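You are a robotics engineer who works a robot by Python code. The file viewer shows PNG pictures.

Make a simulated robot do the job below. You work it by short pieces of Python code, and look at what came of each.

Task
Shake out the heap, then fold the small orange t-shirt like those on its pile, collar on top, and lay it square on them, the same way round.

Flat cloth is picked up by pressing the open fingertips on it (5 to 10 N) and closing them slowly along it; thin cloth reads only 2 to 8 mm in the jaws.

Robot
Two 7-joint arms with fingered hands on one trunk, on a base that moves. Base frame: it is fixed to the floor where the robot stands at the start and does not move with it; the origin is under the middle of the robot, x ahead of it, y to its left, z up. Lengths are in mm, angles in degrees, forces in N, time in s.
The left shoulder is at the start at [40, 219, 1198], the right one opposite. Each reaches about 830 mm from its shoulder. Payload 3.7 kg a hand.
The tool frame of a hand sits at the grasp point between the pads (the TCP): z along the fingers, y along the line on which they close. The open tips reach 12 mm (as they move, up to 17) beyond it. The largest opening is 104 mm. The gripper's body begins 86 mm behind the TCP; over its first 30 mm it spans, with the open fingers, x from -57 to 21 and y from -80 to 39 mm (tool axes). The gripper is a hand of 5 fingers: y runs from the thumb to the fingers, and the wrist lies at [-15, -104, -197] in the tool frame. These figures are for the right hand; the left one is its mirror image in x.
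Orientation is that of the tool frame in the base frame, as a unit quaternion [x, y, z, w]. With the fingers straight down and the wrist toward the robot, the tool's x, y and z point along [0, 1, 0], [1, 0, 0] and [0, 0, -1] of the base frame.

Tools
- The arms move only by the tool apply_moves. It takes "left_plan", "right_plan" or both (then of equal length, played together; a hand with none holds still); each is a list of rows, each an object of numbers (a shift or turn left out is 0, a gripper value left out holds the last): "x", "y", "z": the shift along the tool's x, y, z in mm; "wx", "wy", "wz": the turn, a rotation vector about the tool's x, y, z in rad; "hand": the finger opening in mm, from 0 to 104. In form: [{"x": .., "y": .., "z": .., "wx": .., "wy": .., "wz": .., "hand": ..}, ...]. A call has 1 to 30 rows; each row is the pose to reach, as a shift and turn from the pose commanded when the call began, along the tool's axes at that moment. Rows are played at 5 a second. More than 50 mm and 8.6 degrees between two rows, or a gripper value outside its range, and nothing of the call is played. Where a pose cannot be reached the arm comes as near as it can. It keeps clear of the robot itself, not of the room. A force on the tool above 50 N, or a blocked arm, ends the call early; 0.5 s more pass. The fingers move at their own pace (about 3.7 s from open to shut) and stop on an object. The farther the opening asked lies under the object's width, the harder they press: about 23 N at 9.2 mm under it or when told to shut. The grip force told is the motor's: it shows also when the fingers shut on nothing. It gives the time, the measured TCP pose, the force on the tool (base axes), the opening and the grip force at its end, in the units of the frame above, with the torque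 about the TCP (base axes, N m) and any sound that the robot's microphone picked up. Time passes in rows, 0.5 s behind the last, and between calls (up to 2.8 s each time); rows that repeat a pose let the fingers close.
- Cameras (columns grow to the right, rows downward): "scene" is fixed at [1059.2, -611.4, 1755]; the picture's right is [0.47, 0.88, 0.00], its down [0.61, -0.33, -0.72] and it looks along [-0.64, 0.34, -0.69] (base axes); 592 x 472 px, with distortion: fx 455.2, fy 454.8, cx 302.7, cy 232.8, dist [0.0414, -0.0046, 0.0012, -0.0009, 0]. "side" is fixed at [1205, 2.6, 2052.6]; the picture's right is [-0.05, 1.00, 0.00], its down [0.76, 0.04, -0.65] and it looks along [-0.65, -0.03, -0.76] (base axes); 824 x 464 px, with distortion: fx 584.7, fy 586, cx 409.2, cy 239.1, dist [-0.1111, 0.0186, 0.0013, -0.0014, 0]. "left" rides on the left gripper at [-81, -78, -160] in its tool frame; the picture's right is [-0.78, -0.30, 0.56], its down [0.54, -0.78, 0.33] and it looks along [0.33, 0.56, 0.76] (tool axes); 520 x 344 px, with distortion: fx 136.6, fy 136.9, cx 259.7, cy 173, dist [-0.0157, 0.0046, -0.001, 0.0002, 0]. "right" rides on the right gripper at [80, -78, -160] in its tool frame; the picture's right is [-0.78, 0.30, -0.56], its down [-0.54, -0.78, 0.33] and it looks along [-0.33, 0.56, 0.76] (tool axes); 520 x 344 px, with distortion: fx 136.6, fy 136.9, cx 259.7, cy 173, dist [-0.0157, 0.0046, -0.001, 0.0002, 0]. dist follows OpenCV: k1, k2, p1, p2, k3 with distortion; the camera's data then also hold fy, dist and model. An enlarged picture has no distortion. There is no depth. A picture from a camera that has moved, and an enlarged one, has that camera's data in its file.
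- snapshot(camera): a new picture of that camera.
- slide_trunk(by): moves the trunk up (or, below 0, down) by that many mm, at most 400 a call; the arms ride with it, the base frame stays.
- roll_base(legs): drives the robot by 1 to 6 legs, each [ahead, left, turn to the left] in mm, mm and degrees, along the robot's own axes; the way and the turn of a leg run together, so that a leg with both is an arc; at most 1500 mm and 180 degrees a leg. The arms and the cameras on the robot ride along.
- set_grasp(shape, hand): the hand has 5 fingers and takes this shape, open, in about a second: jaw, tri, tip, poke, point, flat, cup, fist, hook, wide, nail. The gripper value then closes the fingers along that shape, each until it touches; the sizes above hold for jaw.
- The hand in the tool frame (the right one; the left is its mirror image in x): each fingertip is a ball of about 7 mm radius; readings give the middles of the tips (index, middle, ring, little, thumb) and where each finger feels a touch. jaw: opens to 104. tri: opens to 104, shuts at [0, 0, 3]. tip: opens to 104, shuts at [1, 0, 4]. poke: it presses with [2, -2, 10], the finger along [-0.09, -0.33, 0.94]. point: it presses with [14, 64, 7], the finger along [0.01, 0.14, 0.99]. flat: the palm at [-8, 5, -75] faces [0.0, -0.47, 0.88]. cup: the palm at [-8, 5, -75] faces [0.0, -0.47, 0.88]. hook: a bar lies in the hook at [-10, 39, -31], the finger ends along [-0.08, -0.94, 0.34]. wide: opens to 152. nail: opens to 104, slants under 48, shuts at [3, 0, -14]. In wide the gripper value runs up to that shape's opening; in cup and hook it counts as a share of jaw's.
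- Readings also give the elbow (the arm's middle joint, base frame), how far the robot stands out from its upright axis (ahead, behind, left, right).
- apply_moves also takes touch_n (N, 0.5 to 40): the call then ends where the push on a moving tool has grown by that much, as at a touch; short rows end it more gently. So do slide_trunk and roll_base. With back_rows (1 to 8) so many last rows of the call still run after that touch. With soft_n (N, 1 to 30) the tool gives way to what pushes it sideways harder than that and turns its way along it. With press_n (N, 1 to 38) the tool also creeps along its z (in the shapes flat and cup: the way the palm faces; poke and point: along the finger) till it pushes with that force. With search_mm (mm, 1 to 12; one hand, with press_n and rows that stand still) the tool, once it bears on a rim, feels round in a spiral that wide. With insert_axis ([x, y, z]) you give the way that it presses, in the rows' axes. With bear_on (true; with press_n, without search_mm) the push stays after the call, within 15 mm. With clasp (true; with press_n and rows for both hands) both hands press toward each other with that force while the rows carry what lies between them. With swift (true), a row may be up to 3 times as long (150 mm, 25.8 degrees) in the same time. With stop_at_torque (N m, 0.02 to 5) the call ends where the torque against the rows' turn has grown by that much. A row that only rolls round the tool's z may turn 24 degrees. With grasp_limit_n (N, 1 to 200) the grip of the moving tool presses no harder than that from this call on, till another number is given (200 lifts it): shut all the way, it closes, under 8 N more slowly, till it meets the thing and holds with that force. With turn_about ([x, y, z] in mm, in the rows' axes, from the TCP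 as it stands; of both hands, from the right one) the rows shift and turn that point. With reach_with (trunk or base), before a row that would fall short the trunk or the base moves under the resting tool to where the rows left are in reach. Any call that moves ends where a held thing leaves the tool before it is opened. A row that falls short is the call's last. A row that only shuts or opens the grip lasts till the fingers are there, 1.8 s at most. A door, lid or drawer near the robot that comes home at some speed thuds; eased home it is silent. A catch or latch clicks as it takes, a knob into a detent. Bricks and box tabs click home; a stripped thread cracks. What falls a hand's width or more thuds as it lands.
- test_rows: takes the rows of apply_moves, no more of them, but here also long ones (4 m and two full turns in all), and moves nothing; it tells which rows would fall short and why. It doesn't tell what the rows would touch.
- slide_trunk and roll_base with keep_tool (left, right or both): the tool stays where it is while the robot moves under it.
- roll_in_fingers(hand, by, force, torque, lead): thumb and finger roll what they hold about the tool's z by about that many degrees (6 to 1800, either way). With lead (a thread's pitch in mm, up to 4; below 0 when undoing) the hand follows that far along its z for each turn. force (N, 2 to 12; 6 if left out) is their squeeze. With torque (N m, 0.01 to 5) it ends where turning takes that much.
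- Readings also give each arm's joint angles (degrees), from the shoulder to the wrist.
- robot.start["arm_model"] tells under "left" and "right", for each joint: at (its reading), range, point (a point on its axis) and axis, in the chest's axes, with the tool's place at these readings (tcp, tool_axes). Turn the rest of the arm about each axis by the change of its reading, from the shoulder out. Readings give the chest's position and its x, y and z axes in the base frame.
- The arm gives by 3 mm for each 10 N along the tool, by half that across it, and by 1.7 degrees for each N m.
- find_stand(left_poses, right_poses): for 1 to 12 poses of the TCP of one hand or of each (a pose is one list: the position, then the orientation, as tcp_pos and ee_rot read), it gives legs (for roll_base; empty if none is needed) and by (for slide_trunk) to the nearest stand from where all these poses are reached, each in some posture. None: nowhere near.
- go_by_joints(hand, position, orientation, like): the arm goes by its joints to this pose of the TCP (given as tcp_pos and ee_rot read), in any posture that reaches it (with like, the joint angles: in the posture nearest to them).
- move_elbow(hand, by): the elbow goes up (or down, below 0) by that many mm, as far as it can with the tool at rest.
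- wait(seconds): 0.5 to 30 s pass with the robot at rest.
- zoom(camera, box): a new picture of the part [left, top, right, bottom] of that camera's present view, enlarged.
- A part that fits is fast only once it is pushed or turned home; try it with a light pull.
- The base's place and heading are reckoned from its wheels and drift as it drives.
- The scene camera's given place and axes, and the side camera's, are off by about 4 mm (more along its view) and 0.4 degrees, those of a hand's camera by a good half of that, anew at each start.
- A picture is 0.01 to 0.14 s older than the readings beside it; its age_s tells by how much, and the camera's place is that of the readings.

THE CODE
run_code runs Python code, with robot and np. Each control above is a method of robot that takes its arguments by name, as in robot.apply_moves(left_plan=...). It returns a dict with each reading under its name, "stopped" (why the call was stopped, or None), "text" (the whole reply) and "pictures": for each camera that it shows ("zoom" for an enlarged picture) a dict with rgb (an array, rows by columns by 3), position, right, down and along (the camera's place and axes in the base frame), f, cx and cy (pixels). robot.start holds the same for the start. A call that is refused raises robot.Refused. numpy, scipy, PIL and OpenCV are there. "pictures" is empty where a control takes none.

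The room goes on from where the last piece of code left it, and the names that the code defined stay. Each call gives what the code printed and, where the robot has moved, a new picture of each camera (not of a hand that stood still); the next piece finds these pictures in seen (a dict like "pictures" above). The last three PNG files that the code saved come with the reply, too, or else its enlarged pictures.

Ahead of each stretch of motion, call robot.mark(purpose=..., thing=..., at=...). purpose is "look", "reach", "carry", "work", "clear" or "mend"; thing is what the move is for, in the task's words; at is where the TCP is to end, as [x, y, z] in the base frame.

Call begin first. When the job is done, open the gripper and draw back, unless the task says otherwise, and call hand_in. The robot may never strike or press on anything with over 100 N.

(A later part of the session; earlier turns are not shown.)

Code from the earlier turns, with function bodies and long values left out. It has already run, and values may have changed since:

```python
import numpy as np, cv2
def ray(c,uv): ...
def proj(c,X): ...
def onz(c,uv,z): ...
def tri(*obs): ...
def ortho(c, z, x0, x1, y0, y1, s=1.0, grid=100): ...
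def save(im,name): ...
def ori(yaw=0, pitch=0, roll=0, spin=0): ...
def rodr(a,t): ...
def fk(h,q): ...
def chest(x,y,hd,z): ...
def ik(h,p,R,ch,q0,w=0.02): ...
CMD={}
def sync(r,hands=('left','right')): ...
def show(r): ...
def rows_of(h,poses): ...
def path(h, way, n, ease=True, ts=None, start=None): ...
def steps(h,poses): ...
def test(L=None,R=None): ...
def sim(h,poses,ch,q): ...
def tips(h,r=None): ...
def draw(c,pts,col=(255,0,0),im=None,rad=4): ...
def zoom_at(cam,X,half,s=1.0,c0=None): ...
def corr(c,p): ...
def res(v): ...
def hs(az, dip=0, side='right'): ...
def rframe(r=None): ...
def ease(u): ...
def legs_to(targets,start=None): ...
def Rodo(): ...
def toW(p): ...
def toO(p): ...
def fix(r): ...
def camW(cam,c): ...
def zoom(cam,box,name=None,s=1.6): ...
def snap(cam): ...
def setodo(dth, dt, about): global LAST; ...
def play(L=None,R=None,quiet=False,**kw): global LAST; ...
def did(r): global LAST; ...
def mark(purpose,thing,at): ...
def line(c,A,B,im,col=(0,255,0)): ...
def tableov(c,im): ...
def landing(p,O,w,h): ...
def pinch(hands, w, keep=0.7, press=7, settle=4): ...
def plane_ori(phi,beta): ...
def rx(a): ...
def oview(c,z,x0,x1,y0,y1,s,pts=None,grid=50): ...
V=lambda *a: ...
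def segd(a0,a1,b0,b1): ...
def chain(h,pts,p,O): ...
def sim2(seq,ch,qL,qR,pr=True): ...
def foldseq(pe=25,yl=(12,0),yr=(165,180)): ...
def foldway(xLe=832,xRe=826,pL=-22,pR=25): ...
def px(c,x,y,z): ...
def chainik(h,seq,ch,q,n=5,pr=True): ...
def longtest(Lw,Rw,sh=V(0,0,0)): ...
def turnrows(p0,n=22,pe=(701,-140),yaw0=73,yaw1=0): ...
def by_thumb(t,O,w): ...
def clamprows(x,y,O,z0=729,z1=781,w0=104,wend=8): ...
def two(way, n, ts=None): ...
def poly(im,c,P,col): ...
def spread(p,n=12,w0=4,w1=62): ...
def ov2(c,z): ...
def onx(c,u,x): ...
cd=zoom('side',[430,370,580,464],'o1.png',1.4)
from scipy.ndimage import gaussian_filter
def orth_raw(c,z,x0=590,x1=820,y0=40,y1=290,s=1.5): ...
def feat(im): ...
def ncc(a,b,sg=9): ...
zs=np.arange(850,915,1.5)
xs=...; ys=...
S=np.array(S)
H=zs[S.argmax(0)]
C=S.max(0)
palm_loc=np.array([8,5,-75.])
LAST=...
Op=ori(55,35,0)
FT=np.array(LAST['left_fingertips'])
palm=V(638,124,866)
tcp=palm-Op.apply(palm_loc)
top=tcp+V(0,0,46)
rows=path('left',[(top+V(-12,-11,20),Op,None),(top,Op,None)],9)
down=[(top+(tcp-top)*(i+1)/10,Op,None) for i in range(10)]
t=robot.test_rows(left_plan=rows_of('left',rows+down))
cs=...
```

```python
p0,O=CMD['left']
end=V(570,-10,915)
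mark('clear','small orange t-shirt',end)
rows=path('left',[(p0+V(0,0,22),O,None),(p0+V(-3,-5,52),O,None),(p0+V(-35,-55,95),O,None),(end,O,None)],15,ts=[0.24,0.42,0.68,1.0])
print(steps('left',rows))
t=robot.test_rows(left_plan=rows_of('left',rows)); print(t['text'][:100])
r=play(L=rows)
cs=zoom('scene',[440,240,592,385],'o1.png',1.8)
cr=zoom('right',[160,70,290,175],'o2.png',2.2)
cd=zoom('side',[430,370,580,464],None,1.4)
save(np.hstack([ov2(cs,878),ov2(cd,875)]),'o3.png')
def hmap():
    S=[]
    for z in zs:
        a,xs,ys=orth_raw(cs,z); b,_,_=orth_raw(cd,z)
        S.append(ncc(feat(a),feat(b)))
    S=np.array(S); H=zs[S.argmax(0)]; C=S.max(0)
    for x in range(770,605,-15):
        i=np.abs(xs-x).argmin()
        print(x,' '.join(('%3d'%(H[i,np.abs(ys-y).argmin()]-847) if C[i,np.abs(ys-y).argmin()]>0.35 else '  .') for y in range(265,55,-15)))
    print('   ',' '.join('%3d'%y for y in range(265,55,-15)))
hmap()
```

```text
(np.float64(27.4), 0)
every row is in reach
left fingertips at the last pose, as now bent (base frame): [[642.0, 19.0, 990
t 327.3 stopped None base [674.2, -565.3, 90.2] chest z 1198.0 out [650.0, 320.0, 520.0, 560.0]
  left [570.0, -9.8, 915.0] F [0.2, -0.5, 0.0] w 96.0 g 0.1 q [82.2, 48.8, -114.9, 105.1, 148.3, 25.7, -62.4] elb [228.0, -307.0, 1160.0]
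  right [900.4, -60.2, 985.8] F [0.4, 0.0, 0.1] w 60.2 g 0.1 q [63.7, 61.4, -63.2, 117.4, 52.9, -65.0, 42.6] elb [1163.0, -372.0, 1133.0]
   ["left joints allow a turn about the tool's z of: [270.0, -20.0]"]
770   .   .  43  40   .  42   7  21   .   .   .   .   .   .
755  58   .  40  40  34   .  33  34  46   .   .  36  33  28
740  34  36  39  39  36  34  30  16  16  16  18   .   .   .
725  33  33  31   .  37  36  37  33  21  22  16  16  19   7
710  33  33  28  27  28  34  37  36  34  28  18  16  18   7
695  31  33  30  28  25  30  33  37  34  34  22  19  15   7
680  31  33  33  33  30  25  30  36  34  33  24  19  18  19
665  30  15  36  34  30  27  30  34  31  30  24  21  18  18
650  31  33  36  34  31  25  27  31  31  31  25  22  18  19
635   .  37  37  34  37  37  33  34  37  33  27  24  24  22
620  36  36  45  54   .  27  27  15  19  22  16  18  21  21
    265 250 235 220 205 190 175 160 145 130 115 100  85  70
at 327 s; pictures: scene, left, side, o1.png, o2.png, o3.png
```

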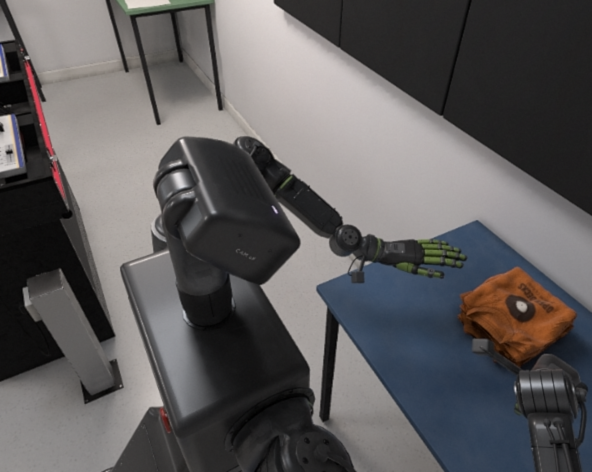

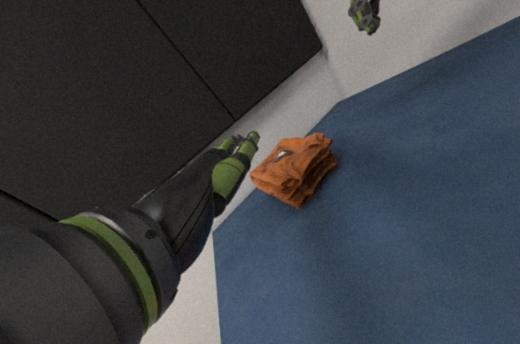

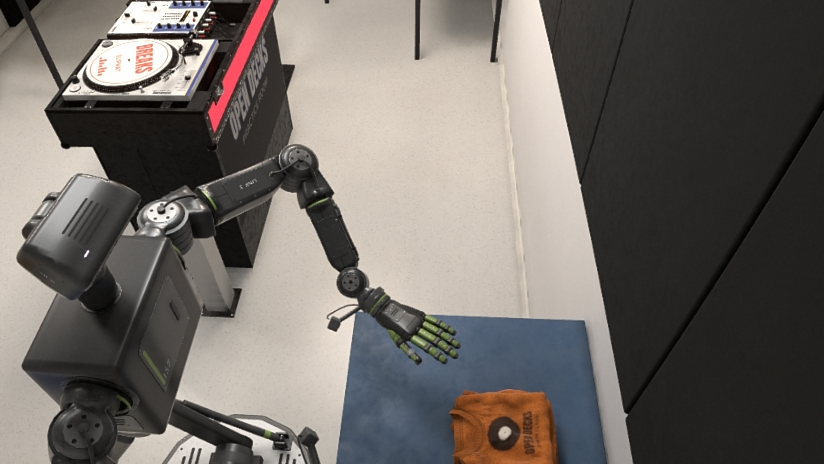

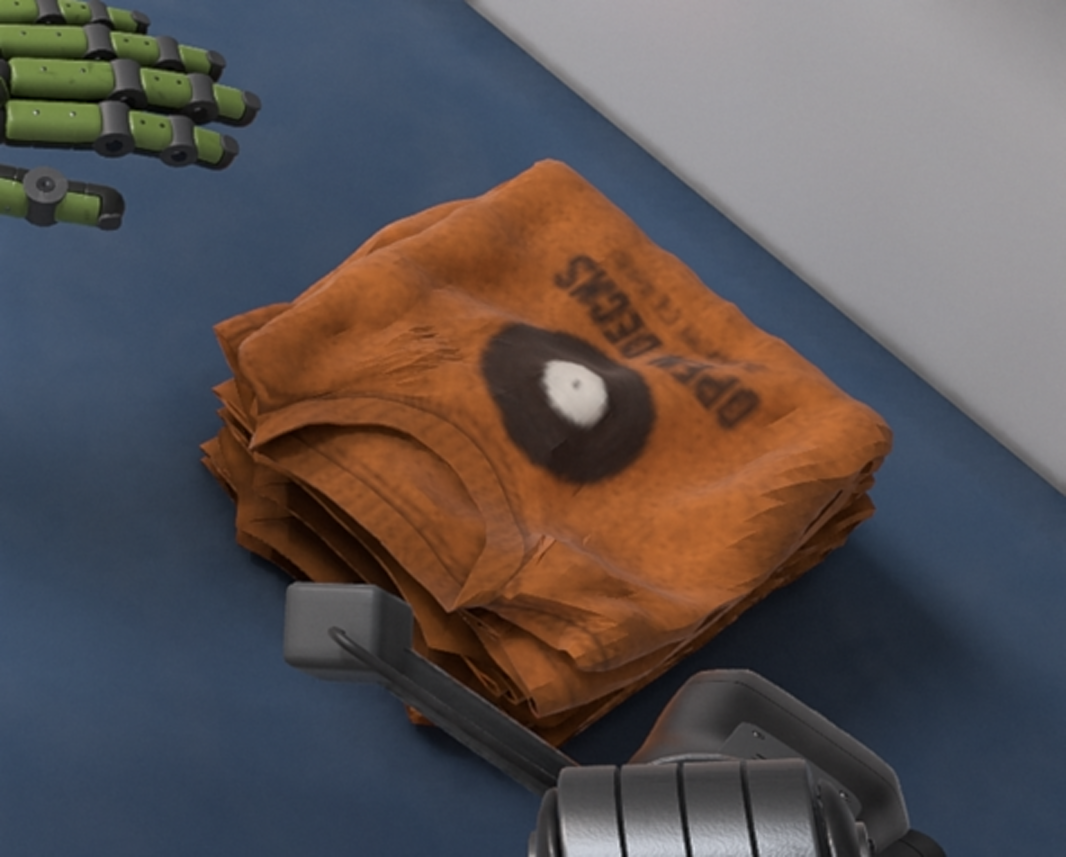

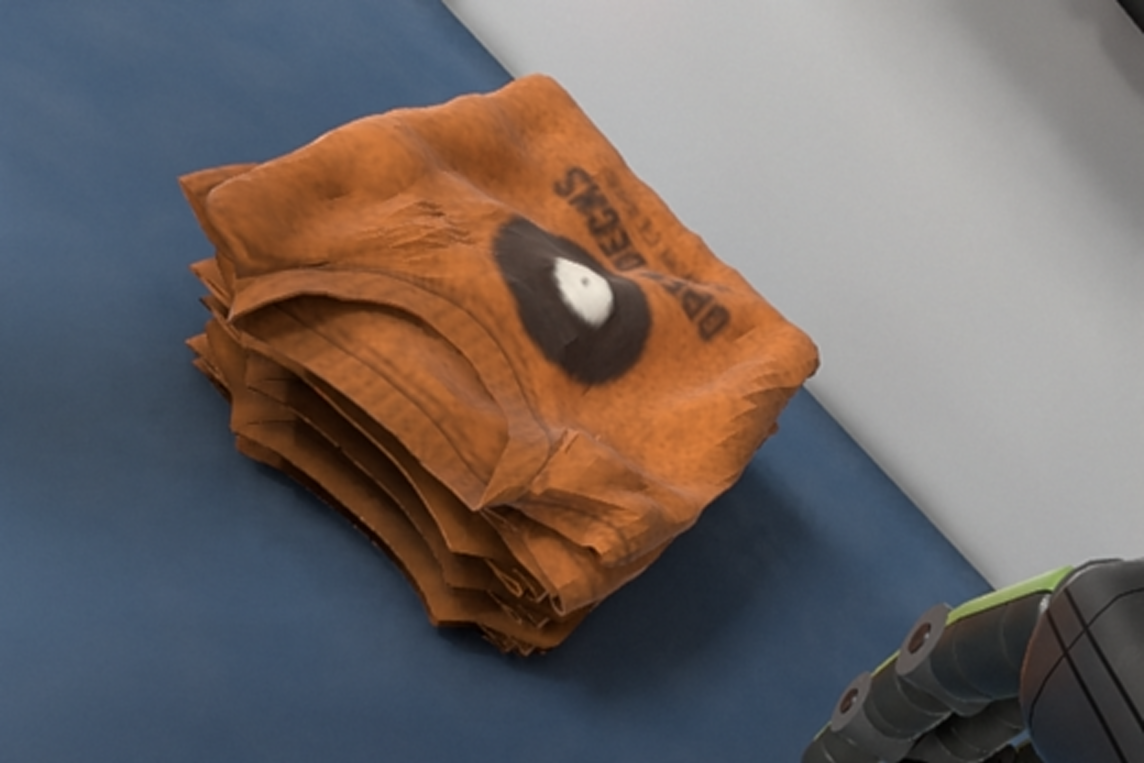

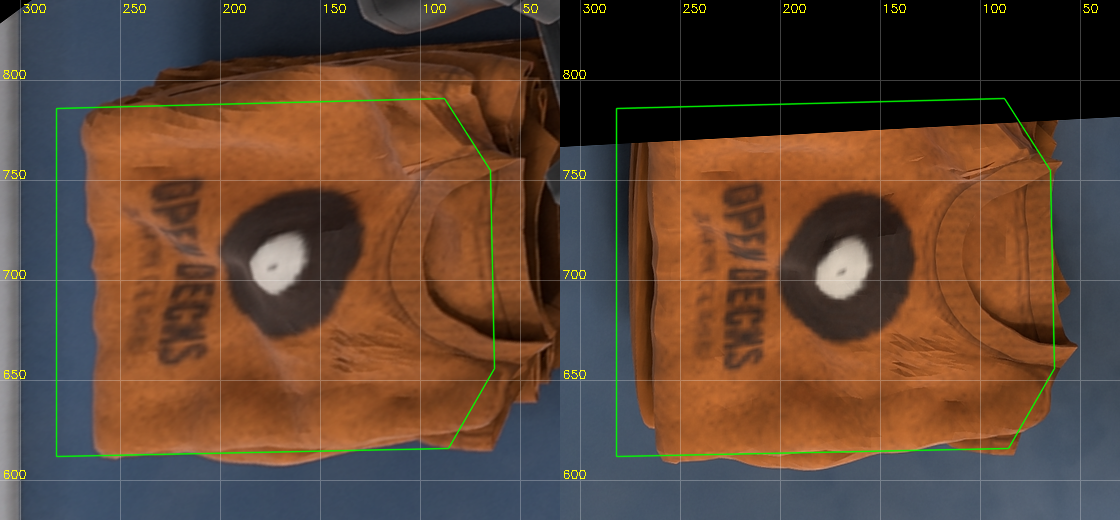

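```python
cd=zoom('side',[430,370,580,464],'o1.png',1.4)
cl=zoom('left',[240,120,350,220],'o2.png',2.2)
cs=zoom('scene',[440,240,592,385],None,1.8)
for n,a,z in [('farL',(545,160),880),('farR',(890,440),880),('lowL',(215,327),866),('lowR',(538,712),864),('collarL',(248,449),864),('collarR',(449,611),868),('print',(576,385),883)]:
    print(n,onz(cs,np.array(a),z).round(0))
print(tips('left').round(0)); print(tips('right').round(0))
```

```text
farL [613. 255. 880.]
farR [786. 261. 880.]
lowL [610.  74. 866.]
lowR [804.  56. 864.]
collarL [663.  44. 864.]
collarR [758.  56. 868.]
print [709. 169. 883.]
[[618.  36. 990.]
 [605.  59. 992.]
 [582.  64. 991.]
 [548.  56. 989.]
 [613. -17. 986.]]
[[ 884.  -24.  986.]
 [ 902.  -20.  986.]
 [ 918.  -16.  990.]
 [ 933.  -12. 1002.]
 [ 910.  -98.  979.]]
at 327 s; pictures: o1.png, o2.png
```

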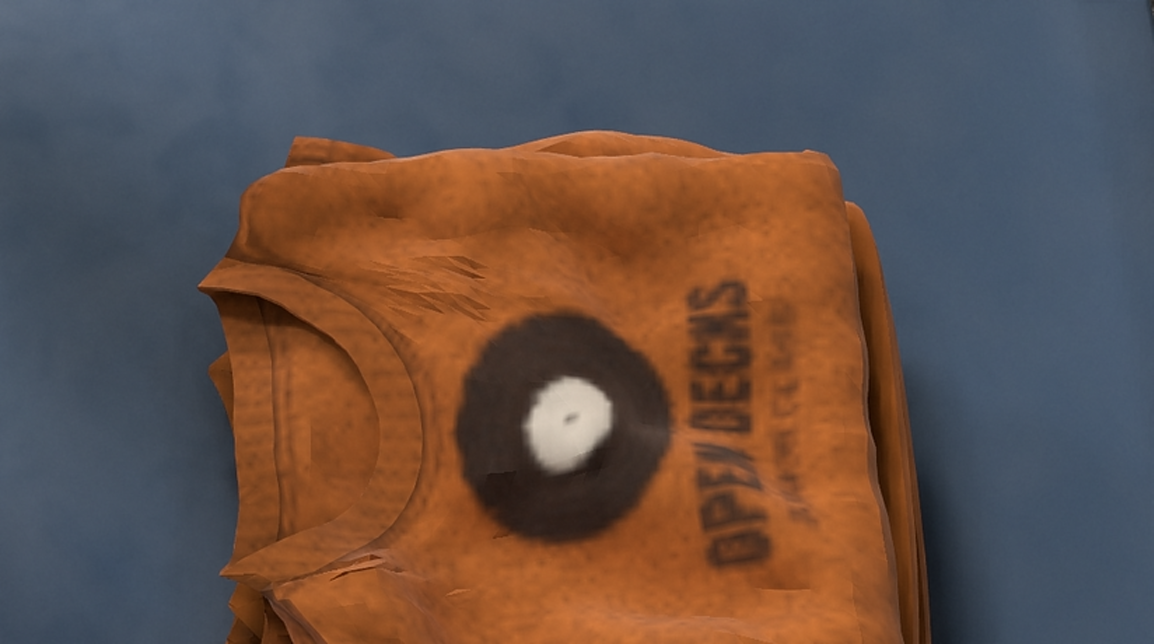

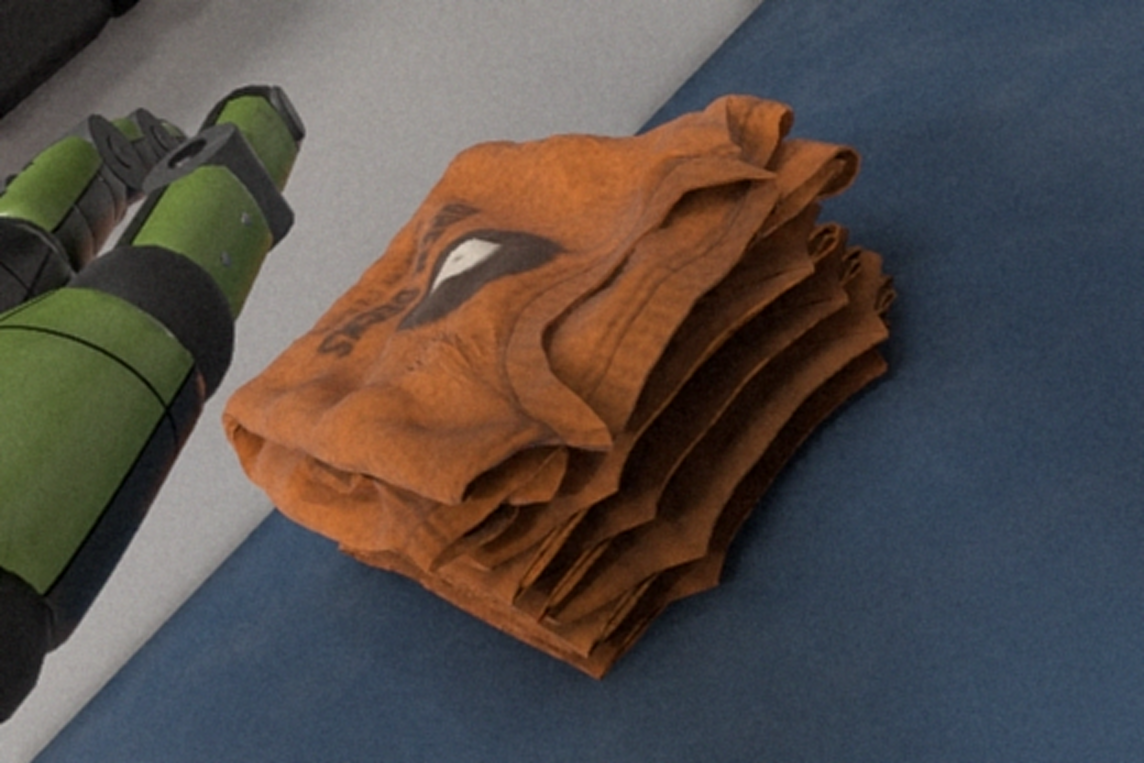

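Request:
hand_in()

```text
Handed in.
```

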